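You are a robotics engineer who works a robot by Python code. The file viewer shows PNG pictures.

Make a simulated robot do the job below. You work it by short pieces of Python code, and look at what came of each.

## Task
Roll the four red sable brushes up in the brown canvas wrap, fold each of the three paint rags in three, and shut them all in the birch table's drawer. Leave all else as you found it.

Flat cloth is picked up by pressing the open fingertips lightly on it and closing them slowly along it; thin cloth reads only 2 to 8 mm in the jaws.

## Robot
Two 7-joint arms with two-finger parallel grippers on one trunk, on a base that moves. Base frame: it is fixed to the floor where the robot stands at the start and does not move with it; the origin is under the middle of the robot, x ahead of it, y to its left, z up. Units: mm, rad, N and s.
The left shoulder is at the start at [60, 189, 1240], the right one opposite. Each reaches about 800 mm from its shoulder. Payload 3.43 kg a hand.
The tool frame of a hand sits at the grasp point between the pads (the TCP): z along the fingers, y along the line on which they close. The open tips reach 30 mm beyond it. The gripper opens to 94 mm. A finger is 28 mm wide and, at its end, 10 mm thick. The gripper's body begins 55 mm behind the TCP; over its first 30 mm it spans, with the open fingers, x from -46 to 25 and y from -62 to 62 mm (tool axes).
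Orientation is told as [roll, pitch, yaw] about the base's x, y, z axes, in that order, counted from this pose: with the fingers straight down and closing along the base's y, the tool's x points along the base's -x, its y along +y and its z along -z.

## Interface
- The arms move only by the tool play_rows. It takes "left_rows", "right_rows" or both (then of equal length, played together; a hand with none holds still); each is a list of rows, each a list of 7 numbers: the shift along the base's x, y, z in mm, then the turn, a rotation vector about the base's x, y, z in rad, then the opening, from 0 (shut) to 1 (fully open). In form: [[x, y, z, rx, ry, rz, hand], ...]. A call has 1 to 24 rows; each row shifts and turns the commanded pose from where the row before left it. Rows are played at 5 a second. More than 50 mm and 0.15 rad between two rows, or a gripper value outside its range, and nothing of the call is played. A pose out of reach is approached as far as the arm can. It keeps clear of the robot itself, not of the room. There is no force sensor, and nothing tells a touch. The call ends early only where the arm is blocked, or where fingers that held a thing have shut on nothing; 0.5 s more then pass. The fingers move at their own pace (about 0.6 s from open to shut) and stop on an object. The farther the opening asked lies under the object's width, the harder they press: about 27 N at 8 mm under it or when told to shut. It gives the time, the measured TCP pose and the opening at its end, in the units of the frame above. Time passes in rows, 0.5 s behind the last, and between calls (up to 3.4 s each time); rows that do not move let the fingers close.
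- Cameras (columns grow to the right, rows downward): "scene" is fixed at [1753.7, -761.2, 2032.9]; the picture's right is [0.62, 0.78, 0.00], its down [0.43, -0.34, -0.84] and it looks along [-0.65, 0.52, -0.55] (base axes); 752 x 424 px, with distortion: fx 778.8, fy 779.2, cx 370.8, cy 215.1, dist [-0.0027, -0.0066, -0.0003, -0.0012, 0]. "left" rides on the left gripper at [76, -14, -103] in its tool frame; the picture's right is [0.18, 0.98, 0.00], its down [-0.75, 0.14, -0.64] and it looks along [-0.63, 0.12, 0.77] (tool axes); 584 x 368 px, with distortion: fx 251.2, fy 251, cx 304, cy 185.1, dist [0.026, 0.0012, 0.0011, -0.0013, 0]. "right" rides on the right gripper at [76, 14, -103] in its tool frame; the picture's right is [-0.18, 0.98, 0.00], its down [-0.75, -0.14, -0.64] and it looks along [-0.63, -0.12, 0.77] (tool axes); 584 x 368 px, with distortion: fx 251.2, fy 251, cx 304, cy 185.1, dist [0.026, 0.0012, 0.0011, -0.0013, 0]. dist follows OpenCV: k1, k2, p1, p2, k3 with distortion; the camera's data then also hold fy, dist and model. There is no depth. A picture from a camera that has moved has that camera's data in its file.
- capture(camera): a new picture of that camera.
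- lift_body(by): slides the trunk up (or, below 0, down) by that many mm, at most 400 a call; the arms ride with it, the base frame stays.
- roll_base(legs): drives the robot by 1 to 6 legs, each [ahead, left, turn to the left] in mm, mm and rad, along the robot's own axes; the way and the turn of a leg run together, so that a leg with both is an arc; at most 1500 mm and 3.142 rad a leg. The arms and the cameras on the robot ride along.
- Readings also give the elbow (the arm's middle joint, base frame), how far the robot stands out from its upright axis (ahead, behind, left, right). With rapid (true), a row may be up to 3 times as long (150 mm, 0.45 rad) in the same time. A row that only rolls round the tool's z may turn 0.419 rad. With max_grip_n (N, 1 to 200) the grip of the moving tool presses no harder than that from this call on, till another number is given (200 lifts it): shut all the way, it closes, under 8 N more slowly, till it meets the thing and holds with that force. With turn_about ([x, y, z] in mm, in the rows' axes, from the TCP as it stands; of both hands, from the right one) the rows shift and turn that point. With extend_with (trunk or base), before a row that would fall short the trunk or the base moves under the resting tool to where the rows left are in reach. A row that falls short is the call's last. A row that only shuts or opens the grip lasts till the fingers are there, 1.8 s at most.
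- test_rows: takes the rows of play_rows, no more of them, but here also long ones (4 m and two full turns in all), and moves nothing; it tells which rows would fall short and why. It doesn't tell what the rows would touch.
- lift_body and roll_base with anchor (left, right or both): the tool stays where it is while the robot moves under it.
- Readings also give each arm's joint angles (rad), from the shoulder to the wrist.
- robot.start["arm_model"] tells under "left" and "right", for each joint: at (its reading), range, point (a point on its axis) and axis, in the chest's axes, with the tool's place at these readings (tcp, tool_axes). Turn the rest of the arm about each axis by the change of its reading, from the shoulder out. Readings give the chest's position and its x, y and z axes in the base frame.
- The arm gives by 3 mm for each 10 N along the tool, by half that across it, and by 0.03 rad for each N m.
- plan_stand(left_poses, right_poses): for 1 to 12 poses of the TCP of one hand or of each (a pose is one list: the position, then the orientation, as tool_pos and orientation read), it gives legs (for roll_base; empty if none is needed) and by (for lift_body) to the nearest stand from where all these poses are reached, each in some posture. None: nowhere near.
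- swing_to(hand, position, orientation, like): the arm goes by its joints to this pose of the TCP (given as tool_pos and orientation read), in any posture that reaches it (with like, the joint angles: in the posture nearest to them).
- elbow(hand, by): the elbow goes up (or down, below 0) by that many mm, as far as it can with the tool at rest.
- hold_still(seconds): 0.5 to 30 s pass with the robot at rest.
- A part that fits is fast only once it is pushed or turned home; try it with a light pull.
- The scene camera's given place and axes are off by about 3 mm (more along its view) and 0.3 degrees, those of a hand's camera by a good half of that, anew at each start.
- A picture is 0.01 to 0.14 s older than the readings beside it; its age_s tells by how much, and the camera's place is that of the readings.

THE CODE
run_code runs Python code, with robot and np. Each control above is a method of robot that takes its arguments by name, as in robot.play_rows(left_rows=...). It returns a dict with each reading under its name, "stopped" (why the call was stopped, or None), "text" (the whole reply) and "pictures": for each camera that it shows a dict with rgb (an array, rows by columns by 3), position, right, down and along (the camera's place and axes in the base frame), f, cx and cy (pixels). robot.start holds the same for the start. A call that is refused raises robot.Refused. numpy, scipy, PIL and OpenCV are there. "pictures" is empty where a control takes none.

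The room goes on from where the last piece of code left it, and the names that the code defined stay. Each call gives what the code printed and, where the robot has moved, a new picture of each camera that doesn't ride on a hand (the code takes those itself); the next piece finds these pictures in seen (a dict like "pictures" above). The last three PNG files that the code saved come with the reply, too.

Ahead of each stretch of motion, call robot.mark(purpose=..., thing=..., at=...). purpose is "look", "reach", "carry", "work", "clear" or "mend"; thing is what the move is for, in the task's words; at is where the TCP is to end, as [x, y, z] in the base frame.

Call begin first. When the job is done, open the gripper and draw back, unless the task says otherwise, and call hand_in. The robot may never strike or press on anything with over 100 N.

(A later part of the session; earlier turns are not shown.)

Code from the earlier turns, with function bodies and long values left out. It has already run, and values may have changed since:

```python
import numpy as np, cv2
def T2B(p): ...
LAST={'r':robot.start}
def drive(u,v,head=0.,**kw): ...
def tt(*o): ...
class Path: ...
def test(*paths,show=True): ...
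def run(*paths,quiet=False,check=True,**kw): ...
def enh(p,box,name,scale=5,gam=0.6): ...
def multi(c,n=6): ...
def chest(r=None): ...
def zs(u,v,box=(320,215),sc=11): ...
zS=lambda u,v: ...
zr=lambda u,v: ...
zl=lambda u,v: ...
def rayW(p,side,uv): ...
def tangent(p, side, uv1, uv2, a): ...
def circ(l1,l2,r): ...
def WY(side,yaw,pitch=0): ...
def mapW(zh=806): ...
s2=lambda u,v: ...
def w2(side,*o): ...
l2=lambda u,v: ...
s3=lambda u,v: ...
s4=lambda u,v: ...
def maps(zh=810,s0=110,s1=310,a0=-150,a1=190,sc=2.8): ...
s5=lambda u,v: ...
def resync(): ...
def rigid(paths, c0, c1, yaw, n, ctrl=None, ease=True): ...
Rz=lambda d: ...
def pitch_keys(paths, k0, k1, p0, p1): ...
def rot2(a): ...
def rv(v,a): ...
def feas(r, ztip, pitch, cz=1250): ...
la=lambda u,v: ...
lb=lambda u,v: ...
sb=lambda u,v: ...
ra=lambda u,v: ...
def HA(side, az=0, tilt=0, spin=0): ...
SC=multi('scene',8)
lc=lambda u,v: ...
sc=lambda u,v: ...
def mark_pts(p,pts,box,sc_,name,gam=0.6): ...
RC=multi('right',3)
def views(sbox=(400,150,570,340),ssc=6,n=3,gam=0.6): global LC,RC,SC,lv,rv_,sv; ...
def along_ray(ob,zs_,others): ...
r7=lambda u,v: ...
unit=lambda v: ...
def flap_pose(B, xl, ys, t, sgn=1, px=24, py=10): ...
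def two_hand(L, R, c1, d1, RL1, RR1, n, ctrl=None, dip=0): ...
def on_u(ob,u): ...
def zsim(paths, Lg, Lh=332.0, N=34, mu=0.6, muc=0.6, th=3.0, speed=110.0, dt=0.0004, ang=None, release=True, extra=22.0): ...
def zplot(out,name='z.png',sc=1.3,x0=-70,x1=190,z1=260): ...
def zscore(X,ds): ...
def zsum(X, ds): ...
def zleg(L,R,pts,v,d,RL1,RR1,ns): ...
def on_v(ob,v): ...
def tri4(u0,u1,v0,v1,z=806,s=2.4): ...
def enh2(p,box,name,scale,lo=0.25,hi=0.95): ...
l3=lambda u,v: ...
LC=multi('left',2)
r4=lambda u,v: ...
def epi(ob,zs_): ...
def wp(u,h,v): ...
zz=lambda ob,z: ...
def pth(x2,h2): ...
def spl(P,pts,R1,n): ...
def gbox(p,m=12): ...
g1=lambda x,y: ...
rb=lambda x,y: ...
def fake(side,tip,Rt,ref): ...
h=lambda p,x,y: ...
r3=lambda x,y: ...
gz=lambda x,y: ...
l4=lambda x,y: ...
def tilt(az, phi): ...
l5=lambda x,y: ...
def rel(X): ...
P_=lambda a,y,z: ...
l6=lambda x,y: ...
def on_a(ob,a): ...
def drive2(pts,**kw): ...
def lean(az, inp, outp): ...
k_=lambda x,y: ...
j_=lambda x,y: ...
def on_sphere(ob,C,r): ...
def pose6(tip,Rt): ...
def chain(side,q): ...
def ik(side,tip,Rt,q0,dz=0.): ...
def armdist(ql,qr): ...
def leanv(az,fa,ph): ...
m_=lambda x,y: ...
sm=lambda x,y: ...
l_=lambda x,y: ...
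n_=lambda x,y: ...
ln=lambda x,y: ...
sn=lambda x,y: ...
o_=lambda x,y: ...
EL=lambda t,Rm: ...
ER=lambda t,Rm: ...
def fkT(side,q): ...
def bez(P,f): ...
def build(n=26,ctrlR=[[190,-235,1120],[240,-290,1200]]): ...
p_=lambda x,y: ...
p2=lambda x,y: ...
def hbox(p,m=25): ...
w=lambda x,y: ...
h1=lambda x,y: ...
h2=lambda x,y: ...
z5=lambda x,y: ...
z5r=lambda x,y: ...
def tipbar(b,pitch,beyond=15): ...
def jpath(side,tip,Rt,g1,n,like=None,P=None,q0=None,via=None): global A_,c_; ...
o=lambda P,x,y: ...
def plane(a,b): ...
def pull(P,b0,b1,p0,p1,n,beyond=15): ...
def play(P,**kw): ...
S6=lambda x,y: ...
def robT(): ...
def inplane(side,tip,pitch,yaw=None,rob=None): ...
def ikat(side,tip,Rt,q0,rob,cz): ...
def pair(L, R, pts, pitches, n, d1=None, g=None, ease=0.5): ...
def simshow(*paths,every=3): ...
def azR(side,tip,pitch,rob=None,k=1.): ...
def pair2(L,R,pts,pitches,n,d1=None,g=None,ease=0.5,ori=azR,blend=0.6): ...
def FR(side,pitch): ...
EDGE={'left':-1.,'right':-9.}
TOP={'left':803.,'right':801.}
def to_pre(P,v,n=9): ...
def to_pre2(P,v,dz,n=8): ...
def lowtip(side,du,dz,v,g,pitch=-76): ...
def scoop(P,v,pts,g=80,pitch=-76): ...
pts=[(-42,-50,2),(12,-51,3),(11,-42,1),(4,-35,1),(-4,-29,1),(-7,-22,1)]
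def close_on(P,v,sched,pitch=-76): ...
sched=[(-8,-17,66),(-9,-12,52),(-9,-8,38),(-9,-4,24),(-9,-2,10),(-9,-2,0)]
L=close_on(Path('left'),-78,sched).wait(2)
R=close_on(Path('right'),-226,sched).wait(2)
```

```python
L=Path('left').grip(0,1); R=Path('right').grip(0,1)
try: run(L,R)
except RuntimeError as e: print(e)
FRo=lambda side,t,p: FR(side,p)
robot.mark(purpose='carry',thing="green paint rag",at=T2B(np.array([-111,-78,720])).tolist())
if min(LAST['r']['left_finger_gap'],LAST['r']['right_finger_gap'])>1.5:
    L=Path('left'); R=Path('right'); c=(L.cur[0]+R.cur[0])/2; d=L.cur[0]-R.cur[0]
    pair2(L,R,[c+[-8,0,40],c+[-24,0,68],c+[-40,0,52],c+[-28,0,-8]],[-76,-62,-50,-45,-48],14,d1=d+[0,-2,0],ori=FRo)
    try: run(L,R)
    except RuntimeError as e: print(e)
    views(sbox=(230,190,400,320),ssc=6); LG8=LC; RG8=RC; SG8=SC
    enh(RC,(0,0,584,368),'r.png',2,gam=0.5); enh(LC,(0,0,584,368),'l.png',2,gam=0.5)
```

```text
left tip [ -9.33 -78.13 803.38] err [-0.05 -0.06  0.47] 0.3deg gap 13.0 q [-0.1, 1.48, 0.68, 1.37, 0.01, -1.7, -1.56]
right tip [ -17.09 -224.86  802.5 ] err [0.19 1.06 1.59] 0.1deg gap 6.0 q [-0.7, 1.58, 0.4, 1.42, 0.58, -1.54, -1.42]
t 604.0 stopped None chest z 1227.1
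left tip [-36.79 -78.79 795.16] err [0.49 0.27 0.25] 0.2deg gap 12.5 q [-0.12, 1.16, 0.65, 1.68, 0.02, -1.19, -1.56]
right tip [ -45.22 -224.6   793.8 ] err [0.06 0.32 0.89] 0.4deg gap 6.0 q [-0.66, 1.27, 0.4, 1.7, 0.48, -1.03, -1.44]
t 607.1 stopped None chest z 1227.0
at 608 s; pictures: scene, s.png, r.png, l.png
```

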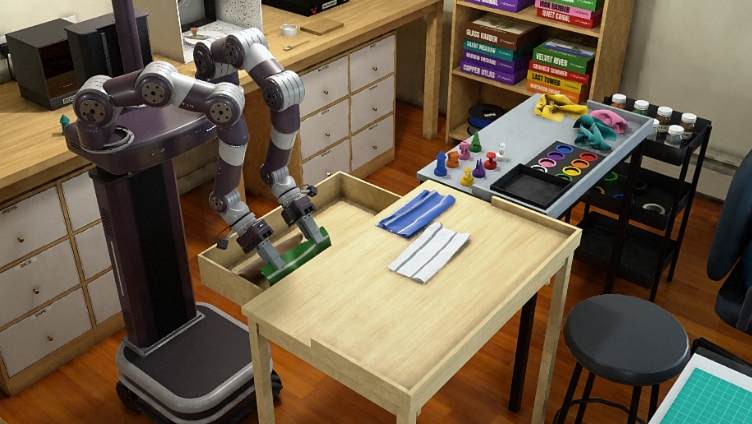

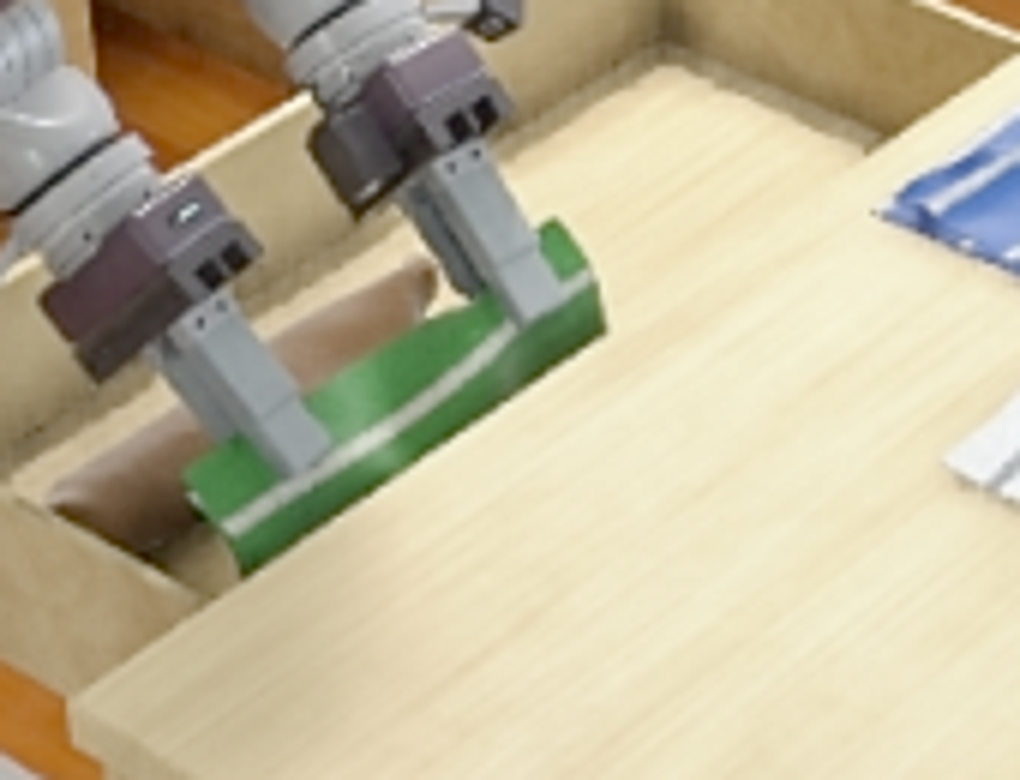

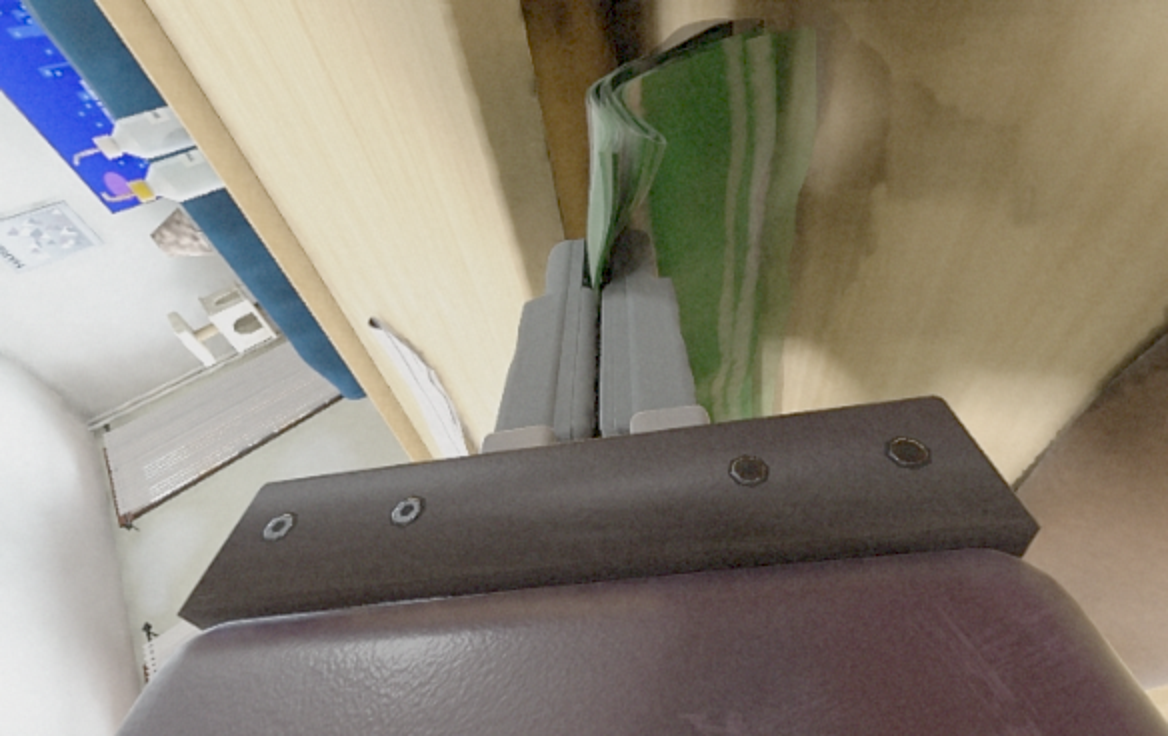

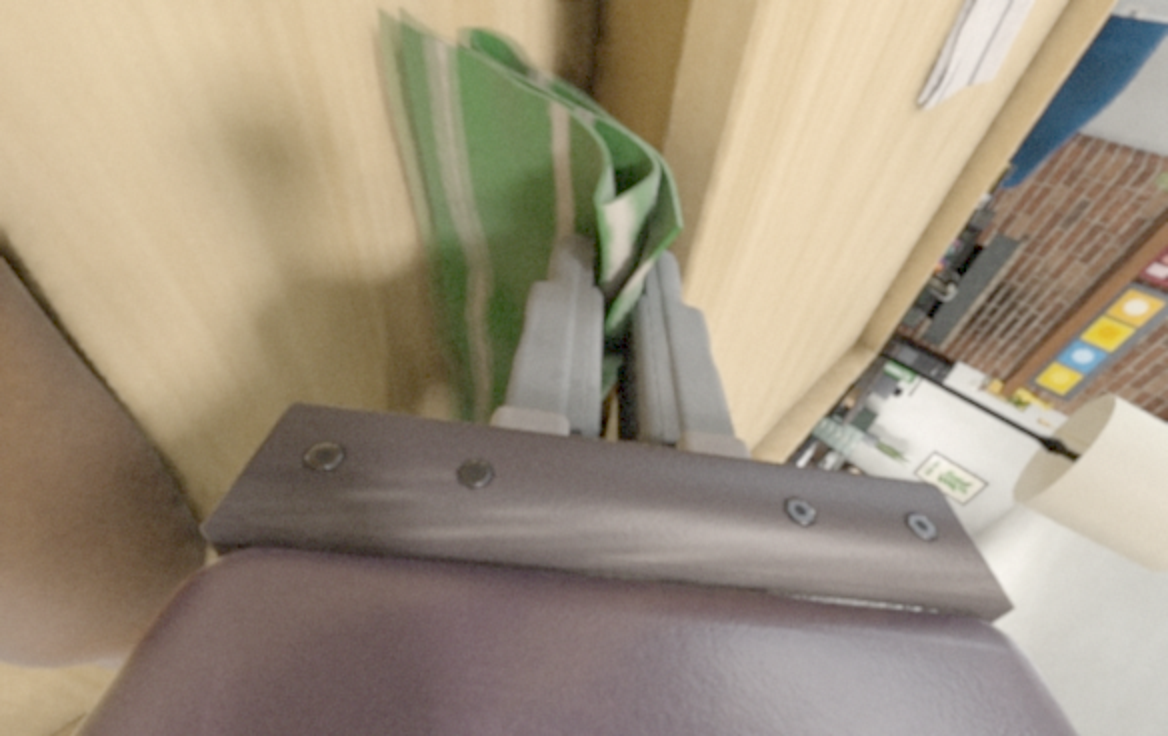

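```python
RC=multi('right',2); LC=multi('left',2); LG9=LC; RG9=RC
enh(RC,(200,0,480,230),'r.png',4,gam=0.5); enh(LC,(150,0,430,230),'l.png',4,gam=0.5)
```

```text
at 610 s; pictures: r.png, l.png
```

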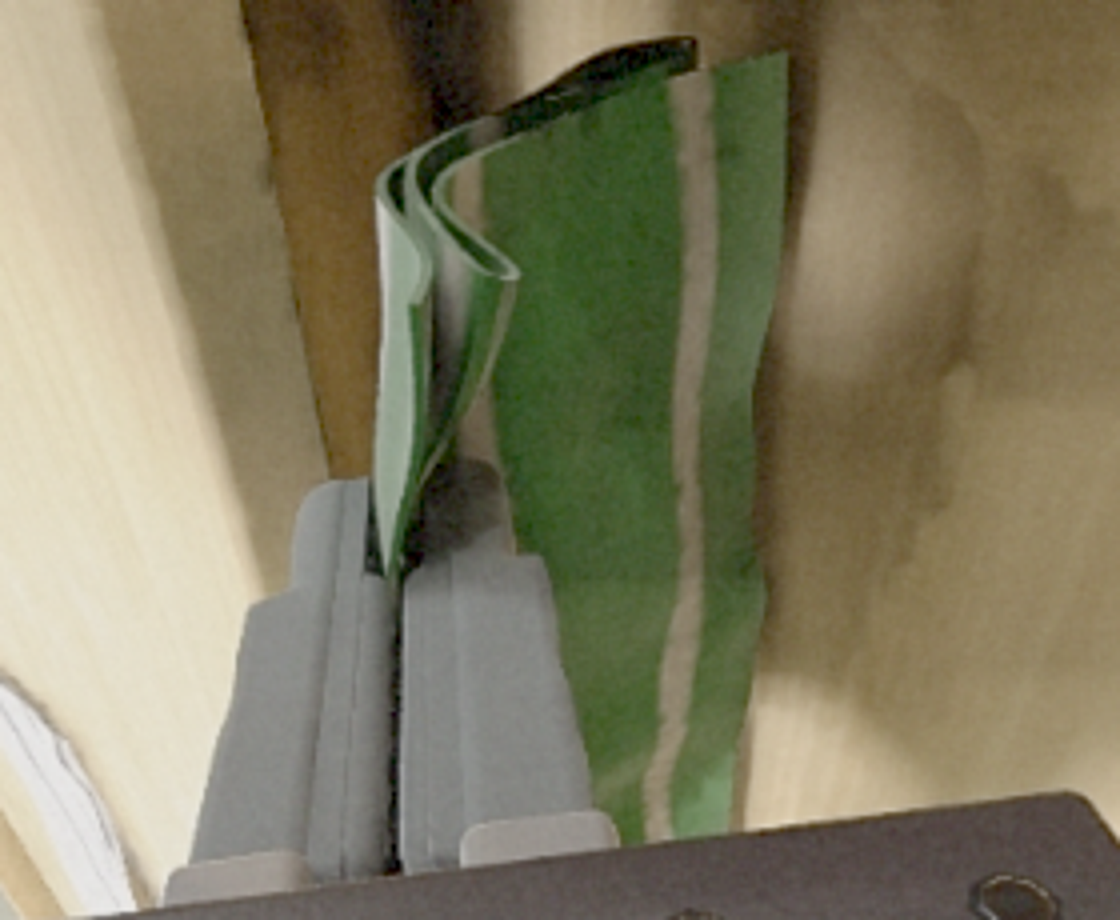

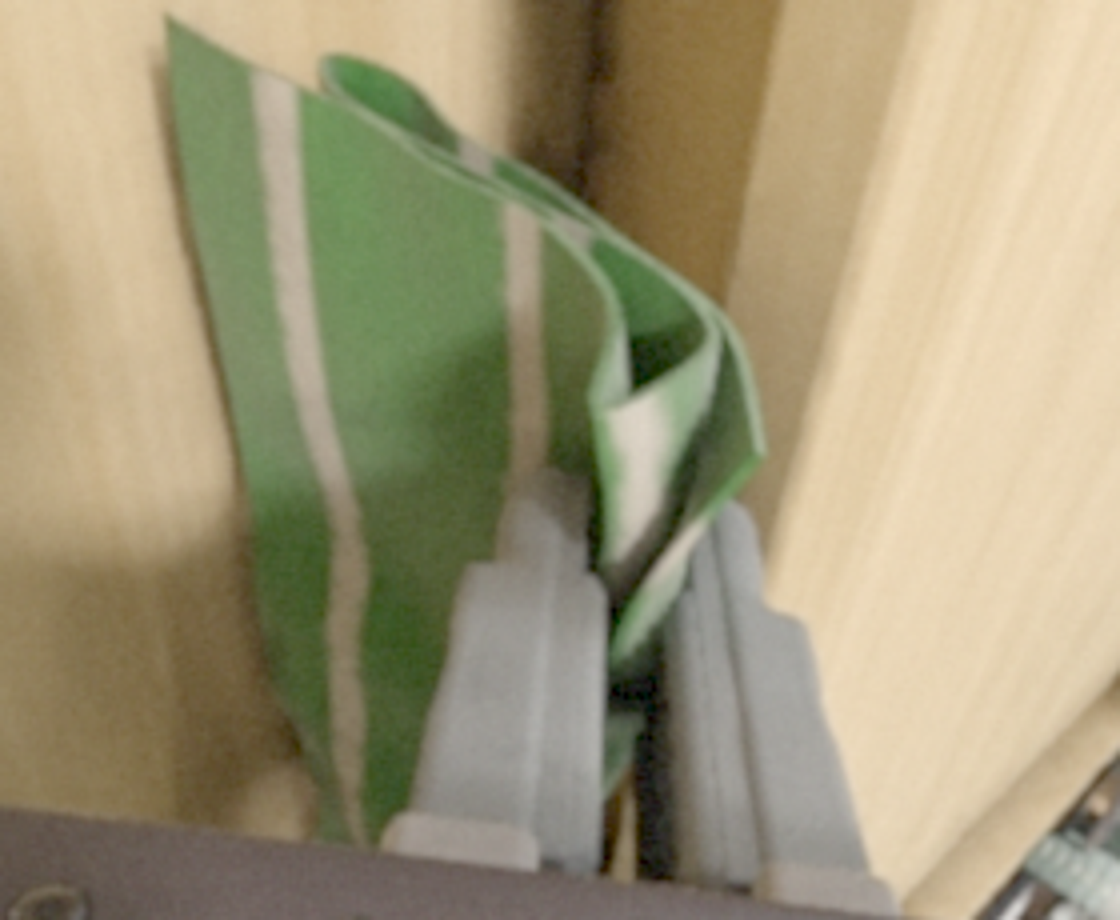

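```python
l4=lambda x,y:(LG9,*zs(x,y,(150,0),4)); r4=lambda x,y:(RG9,*zs(x,y,(200,0),4))
for v in (-33,-37,-41): print('L',v,[on_v(l4(*p),v).round(0)[[0,2]] for p in [(167,17),(325,60),(505,200),(600,290),(595,408),(762,455)]])
for v in (-266,-270,-274): print('R',v,[on_v(r4(*p),v).round(0)[[0,2]] for p in [(787,53),(695,40),(485,150),(432,190),(516,272),(418,300)]])
print('hem tri', tt(l4(250,500),r4(755,500)))
```

```text
L -33 [array([-32., 680.]), array([-22., 709.]), array([-42., 773.]), array([-53., 800.]), array([-74., 819.]), array([-67., 833.])]
L -37 [array([-22., 660.]), array([-10., 692.]), array([-32., 763.]), array([-44., 793.]), array([-67., 813.]), array([-60., 829.])]
L -41 [array([-11., 641.]), array([  1., 676.]), array([-23., 753.]), array([-36., 785.]), array([-61., 808.]), array([-53., 825.])]
R -266 [array([-37., 693.]), array([-16., 689.]), array([-26., 754.]), array([-32., 771.]), array([-63., 787.]), array([-59., 799.])]
R -270 [array([-47., 710.]), array([-28., 706.]), array([-37., 765.]), array([-42., 780.]), array([-71., 795.]), array([-67., 806.])]
R -274 [array([-57., 727.]), array([-40., 723.]), array([-48., 776.]), array([-53., 790.]), array([-78., 803.]), array([-75., 812.])]
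hem tri (array([ -13.16, -148.55,  644.4 ]), [1.9, 1.9])
at 610 s; pictures: none, as the robot has not moved
```

```python
L=Path('left'); R=Path('right'); c=(L.cur[0]+R.cur[0])/2; d=L.cur[0]-R.cur[0]; print(c)
pair2(L,R,[[-27,c[1],780]],[-48,-52],4,ori=FRo,ease=1)
L.wait(1); R.wait(1)
pair2(L,R,[[-31,c[1],769],[-50,c[1],760],[-78,c[1],736],[-100,c[1],712],[-114,c[1],695]],[-52,-52,-50,-43,-35,-29],13,ori=FRo,ease=0.4)
try: run(L,R)
except RuntimeError as e: print(e)
views(sbox=(200,180,370,310),ssc=6); LG10=LC; RG10=RC; SG10=SC
enh(RC,(0,0,584,260),'r.png',2,gam=0.5); enh(LC,(0,0,584,260),'l.png',2,gam=0.5)
```

```text
[ -41.28 -151.99  793.91]
left tip [-109.96  -78.23  696.53] err [0.04 0.83 0.53] 0.3deg gap 12.2 q [-0.15, 1.35, 0.62, 1.55, 0.04, -0.89, -1.55]
right tip [-118.75 -223.85  695.59] err [-0.75  1.07  1.59] 0.4deg gap 6.0 q [-0.71, 1.45, 0.38, 1.55, 0.44, -0.7, -1.37]
t 614.0 stopped None chest z 1227.0
at 614 s; pictures: scene, s.png, r.png, l.png
```

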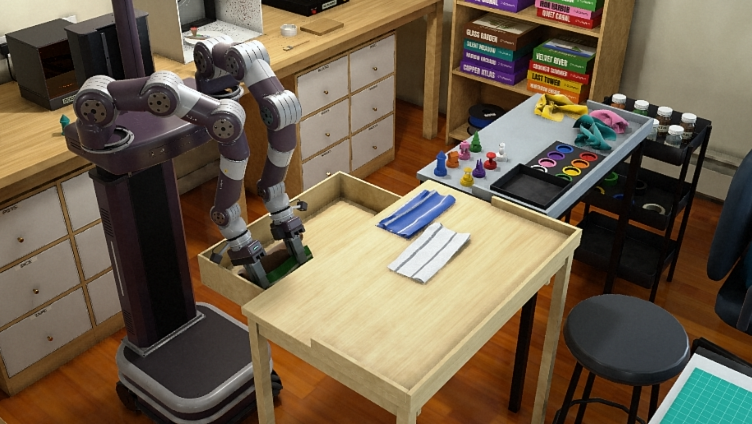

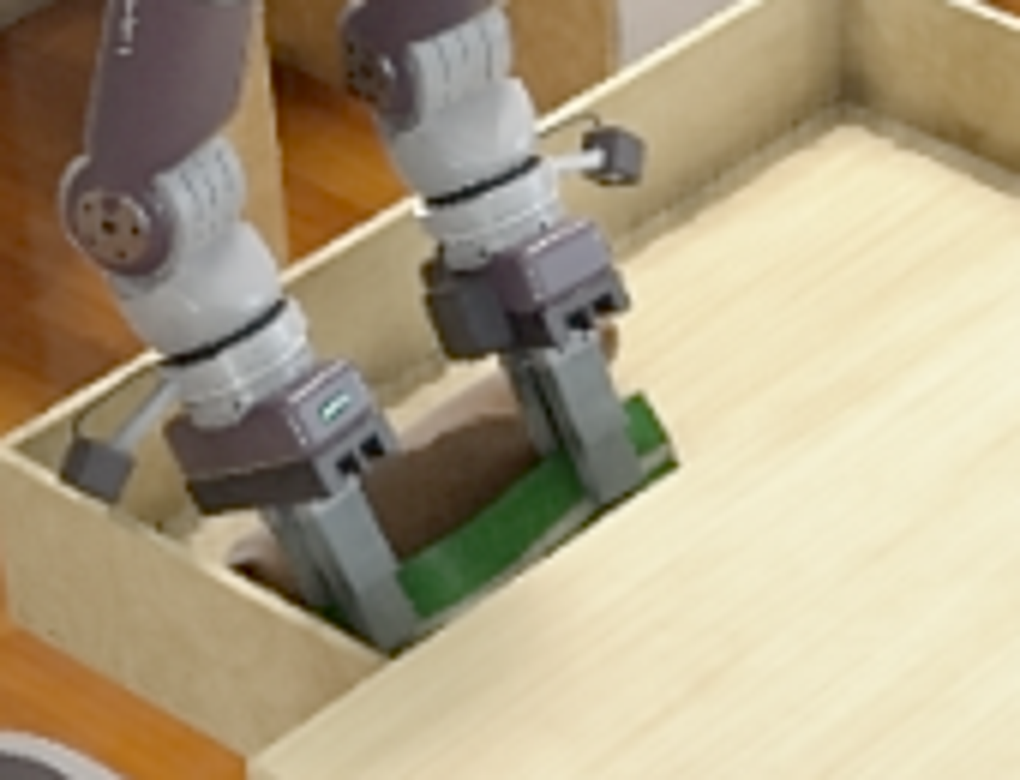

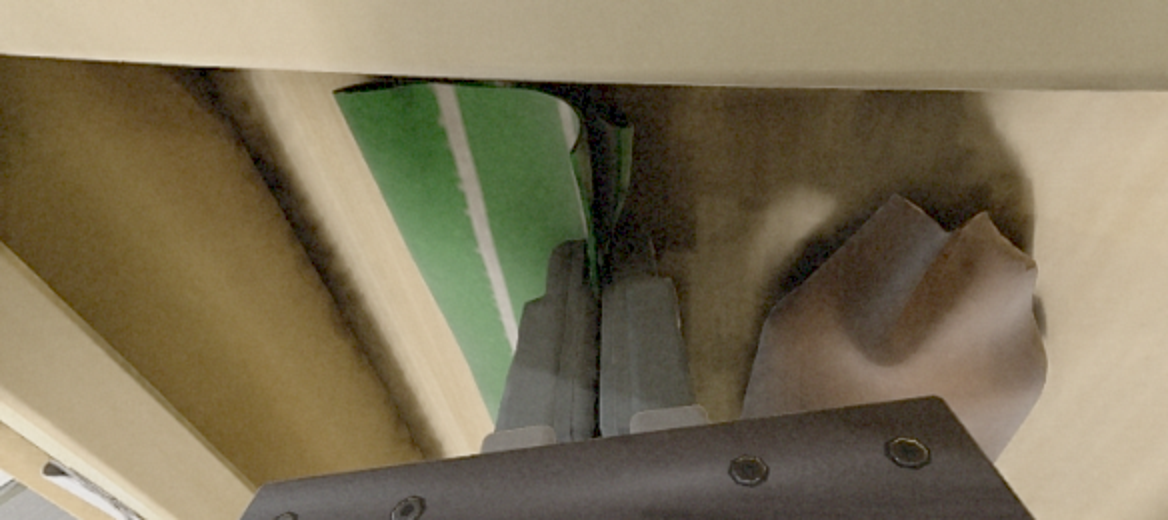

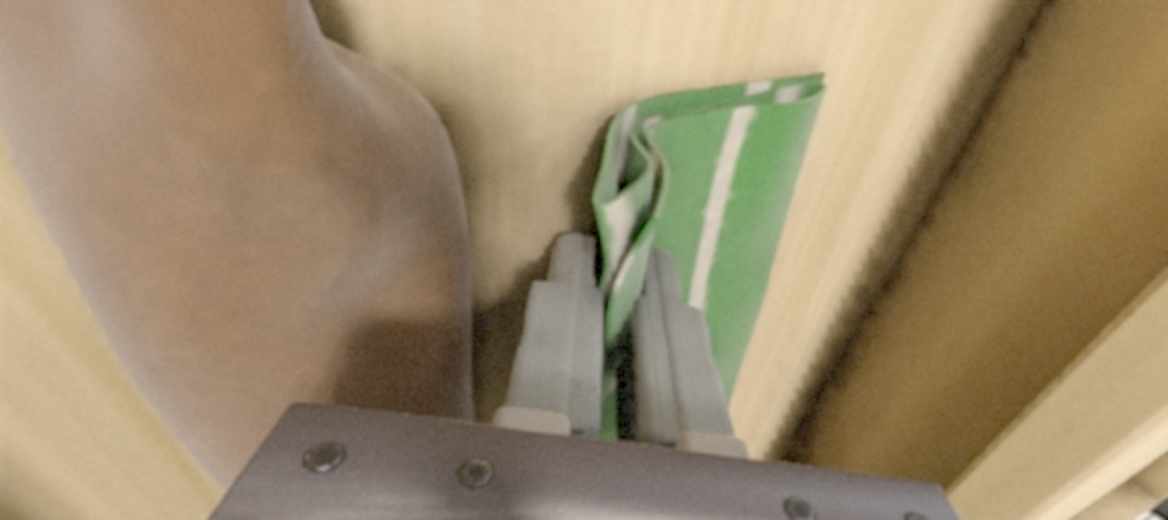

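```python
print('roll side',zz(lv(470,330),700),zz(rv_(750,380),700))
robot.mark(purpose='clear',thing="green paint rag",at=T2B(np.array([-160,-78,850])).tolist())
L=Path('left'); R=Path('right')
for P,g in ((L,26),(R,22)):
    P.by([-3,0,0],g=g,n=1).wait(1).by([-12,0,4],n=2,ease=False).by([-10,0,10],n=1,ease=False).by([-9,0,16],n=1,ease=False).by([-5,0,30],n=1,ease=False).by([0,0,70],n=3)
try: run(L,R,max_grip_n=200)
except RuntimeError as e: print(e)
views(sbox=(200,180,370,310),ssc=6); LG11=LC; RG11=RC; SG11=SC
enh(RC,(0,0,584,260),'r.png',2,gam=0.5); enh(LC,(0,0,584,260),'l.png',2,gam=0.5)
```

```text
roll side [-153.  -81.  700.] [-166. -203.  700.]
left tip [-149.82  -78.65  826.6 ] err [-0.82  0.41  0.6 ] 0.3deg gap 26.2 q [-0.18, 0.93, 0.66, 2.08, 0.05, -1.03, -1.52]
right tip [-157.03 -223.8   825.64] err [-0.03  1.13  1.64] 0.2deg gap 21.8 q [-0.81, 0.98, 0.47, 2.0, 0.47, -0.76, -1.28]
t 616.5 stopped None chest z 1227.1
at 616 s; pictures: scene, s.png, r.png, l.png
```

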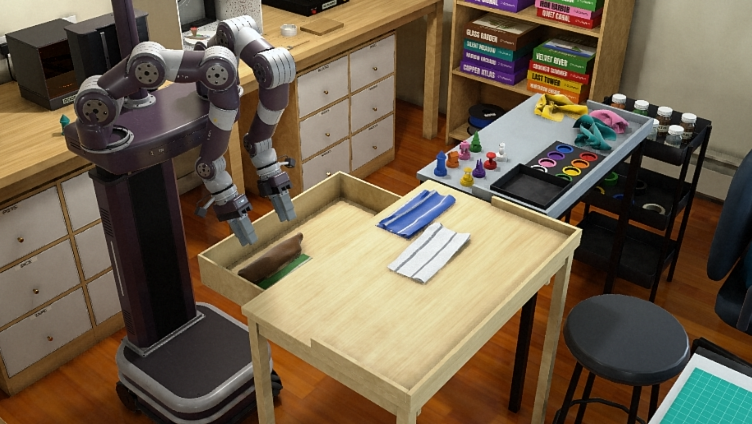

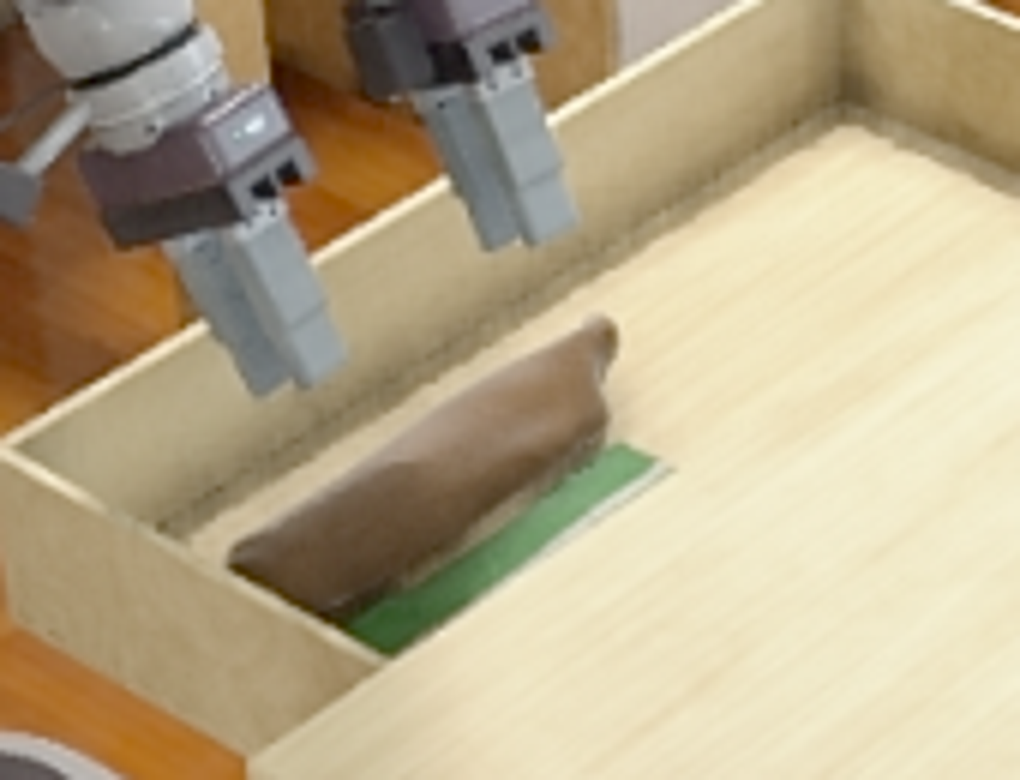

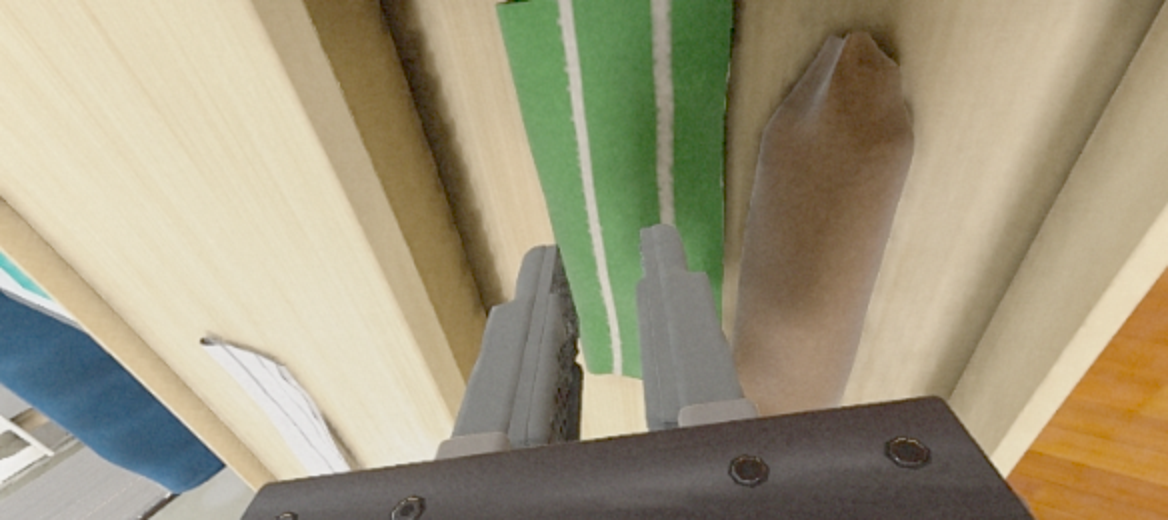

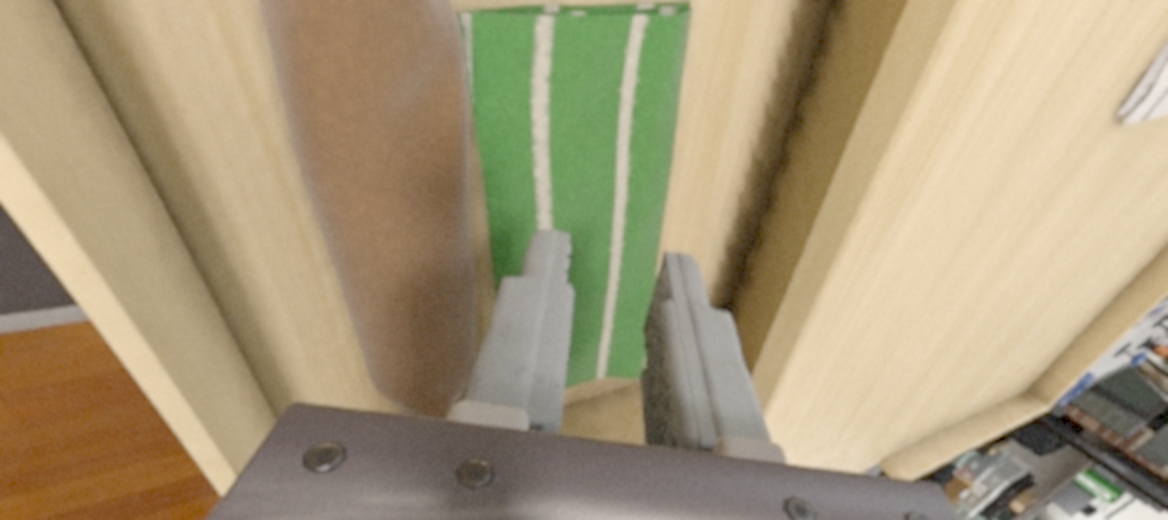

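```python
print('green in drawer',[zz(lv(*p),686) for p in [(460,12),(690,5),(643,375)]],[zz(rv_(*p),684) for p in [(498,3),(733,3),(725,250)]])
def ipo(side,t,p): return inplane(side,t,p)
for du in (0,40,60):
    L=Path('left'); R=Path('right'); v0=-226
    pair2(L,R,[[-60+du,v0,865]],[-29,-45],4,d1=(8,146,2),ori=FRo)
    pair2(L,R,[[-150+du,v0,850],[-235+du,v0,815],[-262+du,v0,775]],[-45,-22,-3,3],8,ori=ipo)
    pair2(L,R,[[-243+du,v0,760],[-215+du,v0,735],[-180+du,v0,696],[-150+du,v0,725]],[3,8,16,25,25],10,ori=ipo)
    print(du); test(L,R)
    if du==0: simshow(L,R,every=3)
```

```text
green in drawer [array([-148.,  -34.,  686.]), array([-33., -27., 686.]), array([ -14., -285.,  686.])] [array([ -22., -271.,  684.]), array([-145., -269.,  684.]), array([-150., -155.,  684.])]
0
left hand would fall short: row 18, 19, 20, 21 (row 18: the arm would meet the other arm; short by 4.0 mm and 0.017 rad; the last pose is in reach with the trunk moved by 50.0 mm; with extend_with the robot looks for a place from which the rows are in reach)
left
[[-0.24  0.93  0.64  2.06  0.09 -1.04 -1.49  0.  ]
 [-0.43  0.92  0.57  1.95  0.27 -1.07 -1.46  0.  ]
 [-0.44  0.82  0.53  2.09  0.16 -0.72 -1.3   0.  ]
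 [-0.5   0.91  0.51  2.08 -0.   -0.4  -1.07  0.  ]
 [-0.54  1.08  0.48  1.92  0.   -0.25 -1.03  0.  ]
 [-0.47  1.46 -0.06  1.88 -0.01  0.13 -1.09  0.  ]
 [-0.41  1.72 -0.17  1.45 -0.    0.58 -1.16  0.  ]
 [-0.37  1.67 -0.2   1.44 -0.    0.67 -1.2   0.  ]]
right
[[-0.74  0.98  0.48  2.    0.44 -0.84 -1.32  0.  ]
 [-0.44  0.96  0.52  2.    0.26 -1.11 -1.45  0.  ]
 [-0.45  0.87  0.48  2.14  0.16 -0.76 -1.28  0.  ]
 [-0.53  0.95  0.46  2.12  0.   -0.44 -1.04  0.  ]
 [-0.57  1.12  0.43  1.96  0.   -0.28 -1.    0.  ]
 [-0.49  1.36  0.16  1.78 -0.01  0.12 -1.07  0.  ]
 [-0.43  1.63  0.01  1.38 -0.    0.56 -1.14  0.  ]
 [-0.39  1.58 -0.02  1.38 -0.    0.65 -1.18  0.  ]]
armdist 52.0
40
every row is in reach
60
every row is in reach
at 616 s; pictures: scene
```

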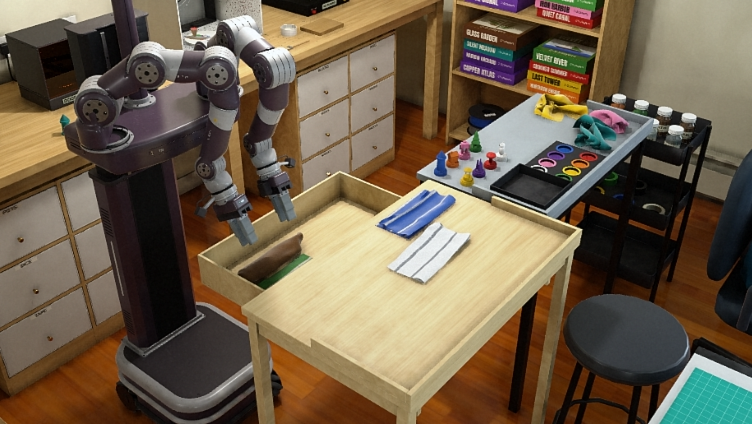

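```python
robot.mark(purpose='reach',thing="blue paint rag",at=T2B(np.array([58,283,832])).tolist())
drive(-570,150); resync(); c_,A_=chest()
views(sbox=(330,140,490,270),ssc=6); LB0=LC; RB0=RC; SB0=SC
enh(RC,(0,0,584,260),'r.png',2,gam=0.6); enh(LC,(0,0,584,260),'l.png',2,gam=0.6)
```

```text
left tip [-221.69  299.8   826.9 ] err [0. 0. 0.] 0.0deg gap 26.2 q [-0.18, 0.93, 0.65, 2.08, 0.05, -1.03, -1.52]
right tip [-229.69  154.23  825.16] err [0. 0. 0.] 0.0deg gap 21.8 q [-0.81, 0.98, 0.47, 2.0, 0.47, -0.76, -1.28]
t 619.0 stopped None chest z 1227.2
robot T [-571.79  152.08    0.  ] -0.002
at 619 s; pictures: scene, s.png, r.png, l.png
```

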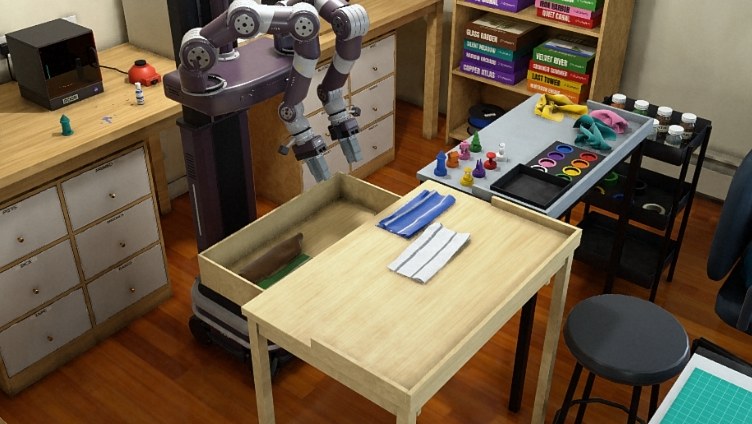

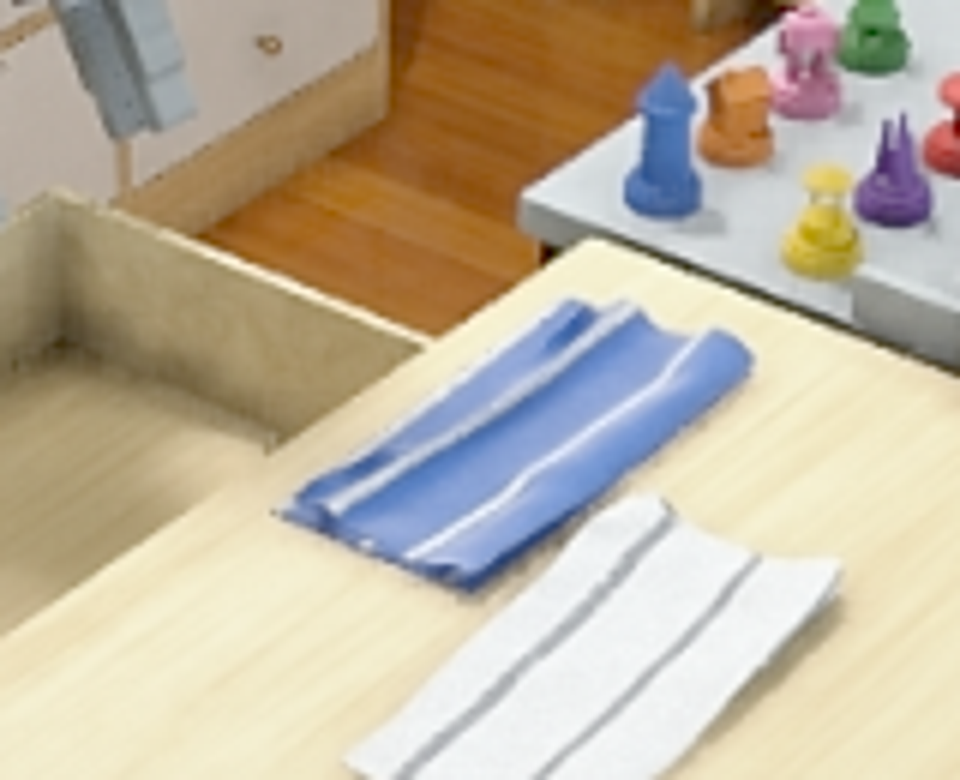

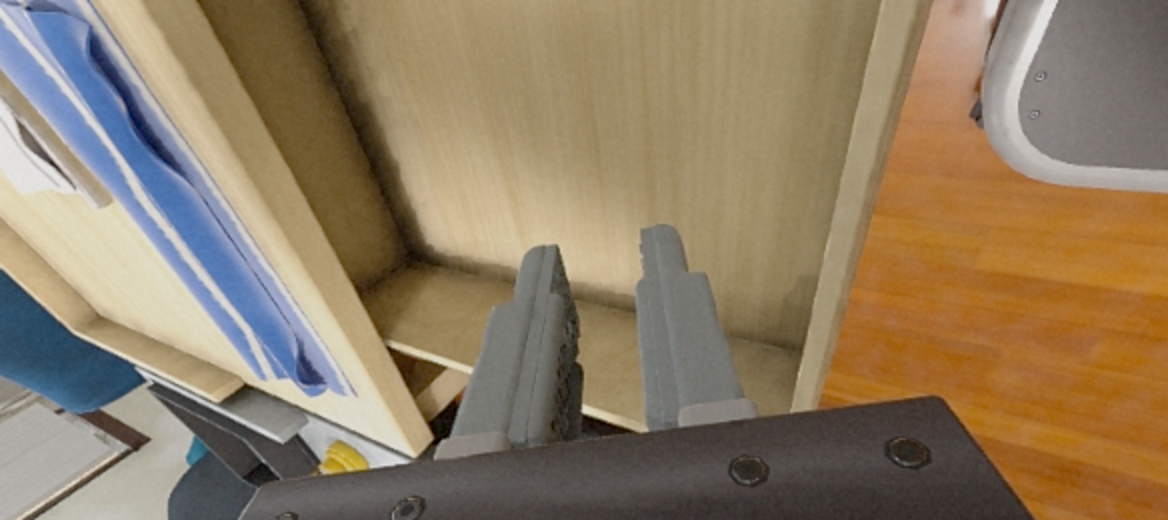

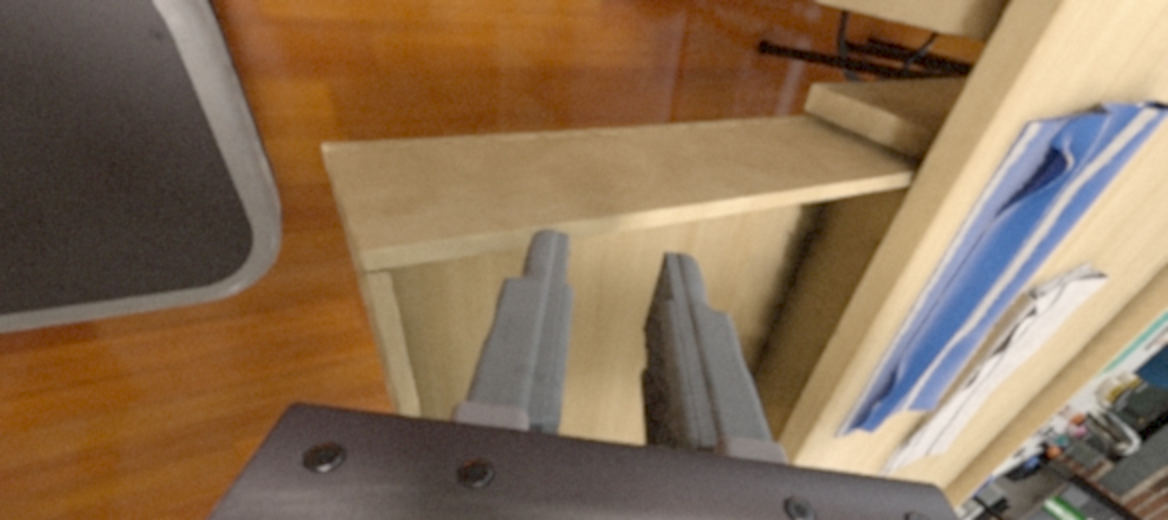

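```python
print('edge R',zz(rv_(125,5),801),zz(rv_(415,455),801),'L',zz(lv(1060,5),803),zz(lv(800,480),803))
print('drawer R rim inner',zz(rv_(880,5),773),zz(rv_(792,410),773),zz(rv_(385,340),773),zz(rv_(640,422),773),'L',zz(lv(392,272),775),zz(lv(420,410),775),zz(lv(905,188),775))
L=Path('left'); R=Path('right')
pair2(L,R,[(-90,220,850),(20,212,856),(68,208,842)],[-29,-38,-45,-48],10,d1=(6,152,2),g=0,ori=FRo)
simshow(L,R,every=4)
if test(L,R):
    try: run(L,R)
    except RuntimeError as e: print(e)
    views(sbox=(330,140,490,270),ssc=6); LB1=LC; RB1=RC; SB1=SC
```

```text
edge R [  5.  90. 801.] [-15. 386. 801.] L [-11. 371. 803.] [ 16.  33. 803.]
drawer R rim inner [-283.   97.  773.] [-285.  241.  773.] [ -4. 290. 773.] [-209.  284.  773.] L [-275.  284.  775.] [-275.  216.  775.] [ -1. 285. 775.]
left
[[-0.15  0.94  0.59  2.01  0.03 -0.96 -1.55  0.  ]
 [-0.11  0.99  0.41  1.76  0.02 -0.74 -1.57  0.  ]
 [-0.1   1.25  0.26  1.38  0.01 -0.59 -1.57  0.  ]]
right
[[-0.72  1.    0.43  1.94  0.46 -0.75 -1.38  0.  ]
 [-0.48  1.08  0.29  1.71  0.41 -0.66 -1.61  0.  ]
 [-0.36  1.33  0.16  1.35  0.38 -0.54 -1.73  0.  ]]
armdist 133.0
every row is in reach
left tip [ 70.98 285.32 843.69] err [-0.02  1.32  0.69] 0.3deg gap 0.0 q [-0.11, 1.22, 0.3, 1.37, 0.02, -0.59, -1.57]
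right tip [ 65.06 133.36 842.03] err [0.06 1.36 1.03] 0.1deg gap 0.0 q [-0.36, 1.3, 0.19, 1.35, 0.37, -0.55, -1.72]
t 621.5 stopped None chest z 1227.3
at 622 s; pictures: scene, s.png, r.png, l.png
```

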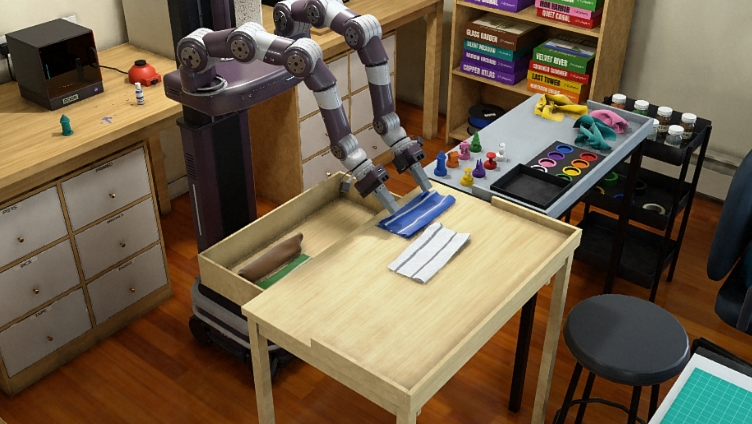

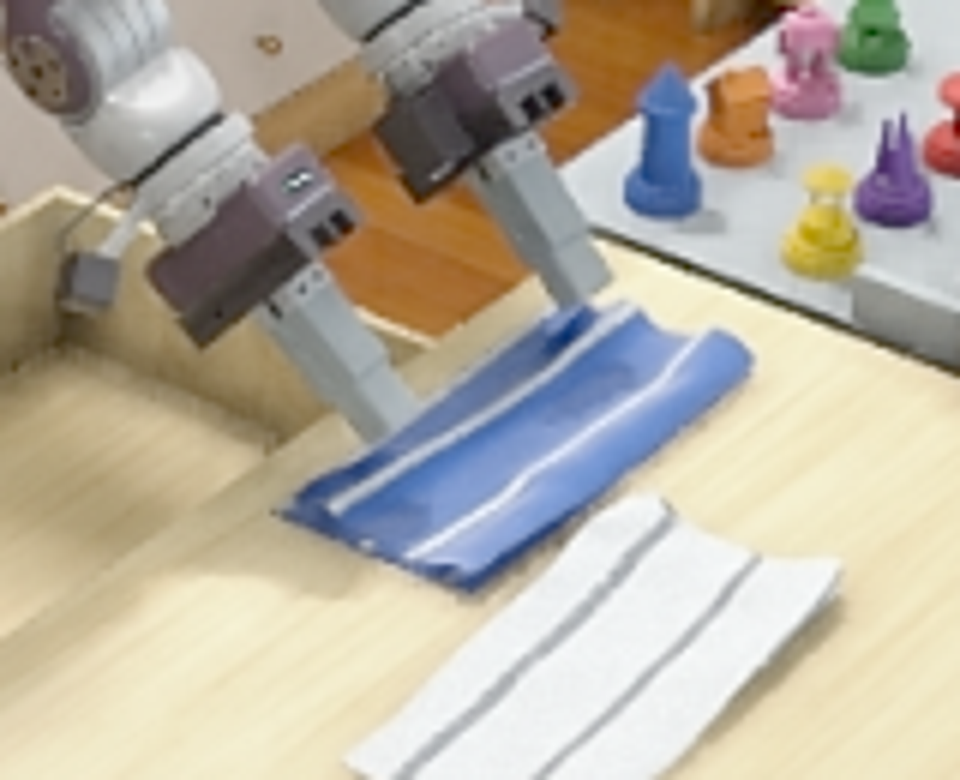

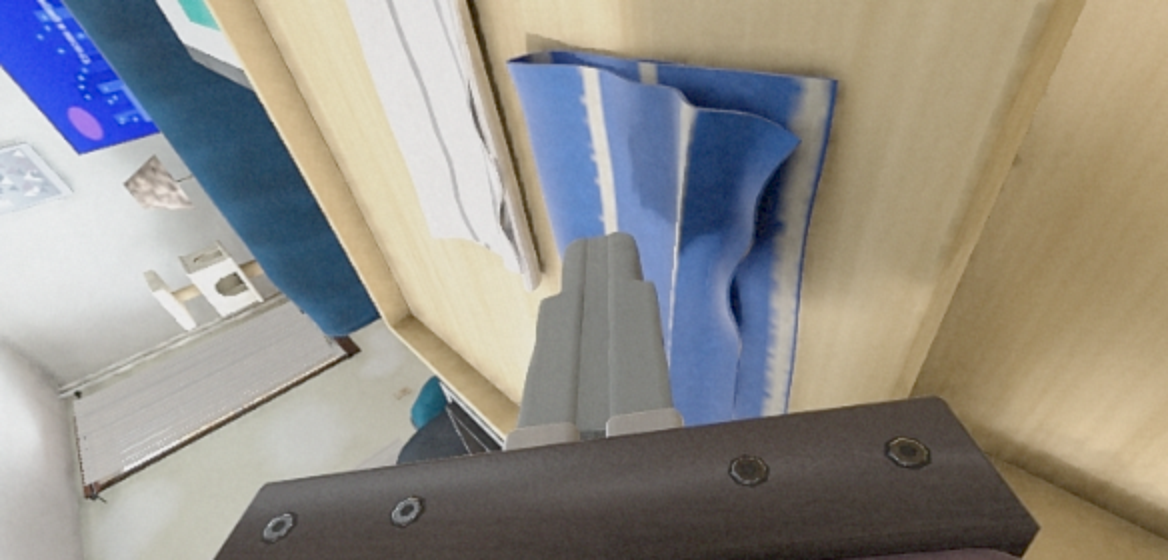

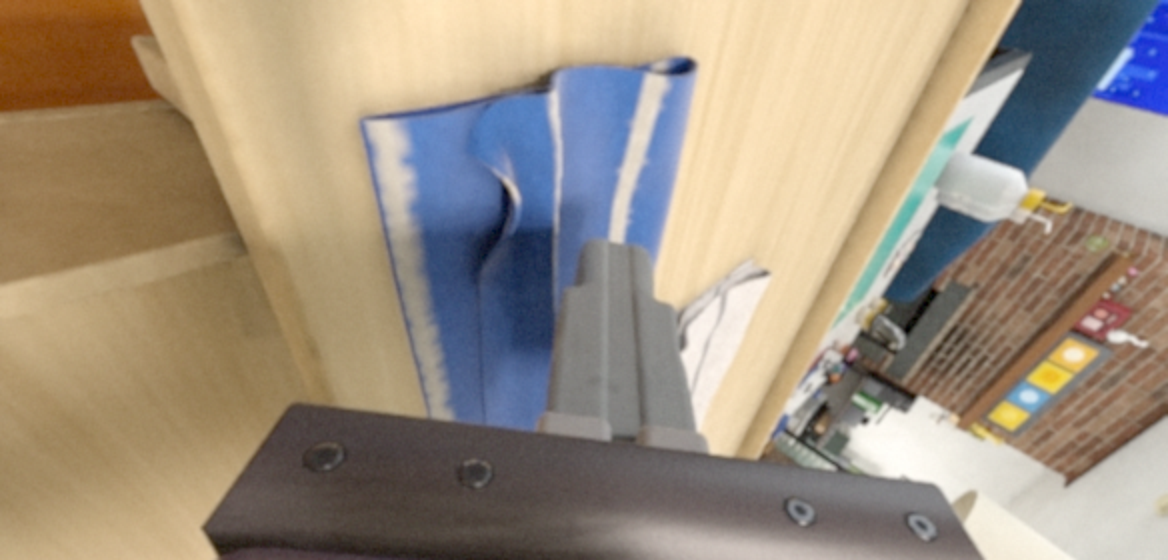

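```python
print('R fold1',[zz(rv_(*p),803) for p in [(838,80),(810,240),(787,410)]])
print('R top edge',[zz(rv_(*p),808) for p in [(798,140),(757,205),(745,255),(742,345),(733,415)]])
print('R ridge',[zz(rv_(*p),816) for p in [(690,107),(678,220),(670,350)]],'far',zz(rv_(508,62),808),zz(rv_(555,250),808))
print('L fold1',[zz(lv(*p),805) for p in [(362,120),(395,270),(428,415)]])
print('L top edge',[zz(lv(*p),810) for p in [(495,100),(470,140),(505,215),(478,280),(485,420)]])
print('L ridge',[zz(lv(*p),819) for p in [(552,92),(556,300)]],'far',zz(lv(697,62),810),zz(lv(660,250),810))
print('edge R',zz(rv_(1062,5),801),zz(rv_(895,395),801),'L',zz(lv(172,5),803),zz(lv(330,390),803))
enh(RC,(240,10,440,230),'r.png',5,gam=0.6); enh(LC,(160,10,370,230),'l.png',5,gam=0.6)
```

```text
R fold1 [array([ 24.,  86., 803.]), array([ 23., 125., 803.]), array([ 20., 193., 803.])]
R top edge [array([ 28.,  98., 808.]), array([ 37., 117., 808.]), array([ 40., 133., 808.]), array([ 38., 168., 808.]), array([ 39., 207., 808.])]
R ridge [array([ 55.,  92., 816.]), array([ 59., 124., 816.]), array([ 64., 181., 816.])] far [148.  93. 808.] [144. 170. 808.]
L fold1 [array([ 25., 326., 805.]), array([ 26., 287., 805.]), array([ 28., 225., 805.])]
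L top edge [array([ 57., 328., 810.]), array([ 49., 320., 810.]), array([ 60., 296., 810.]), array([ 49., 277., 810.]), array([ 49., 210., 810.])]
L ridge [array([ 68., 331., 819.]), array([ 75., 264., 819.])] far [146. 330. 810.] [150. 254. 810.]
edge R [-10.  73. 801.] [-10. 165. 801.] L [ -1. 346. 803.] [  1. 254. 803.]
at 622 s; pictures: r.png, l.png
```

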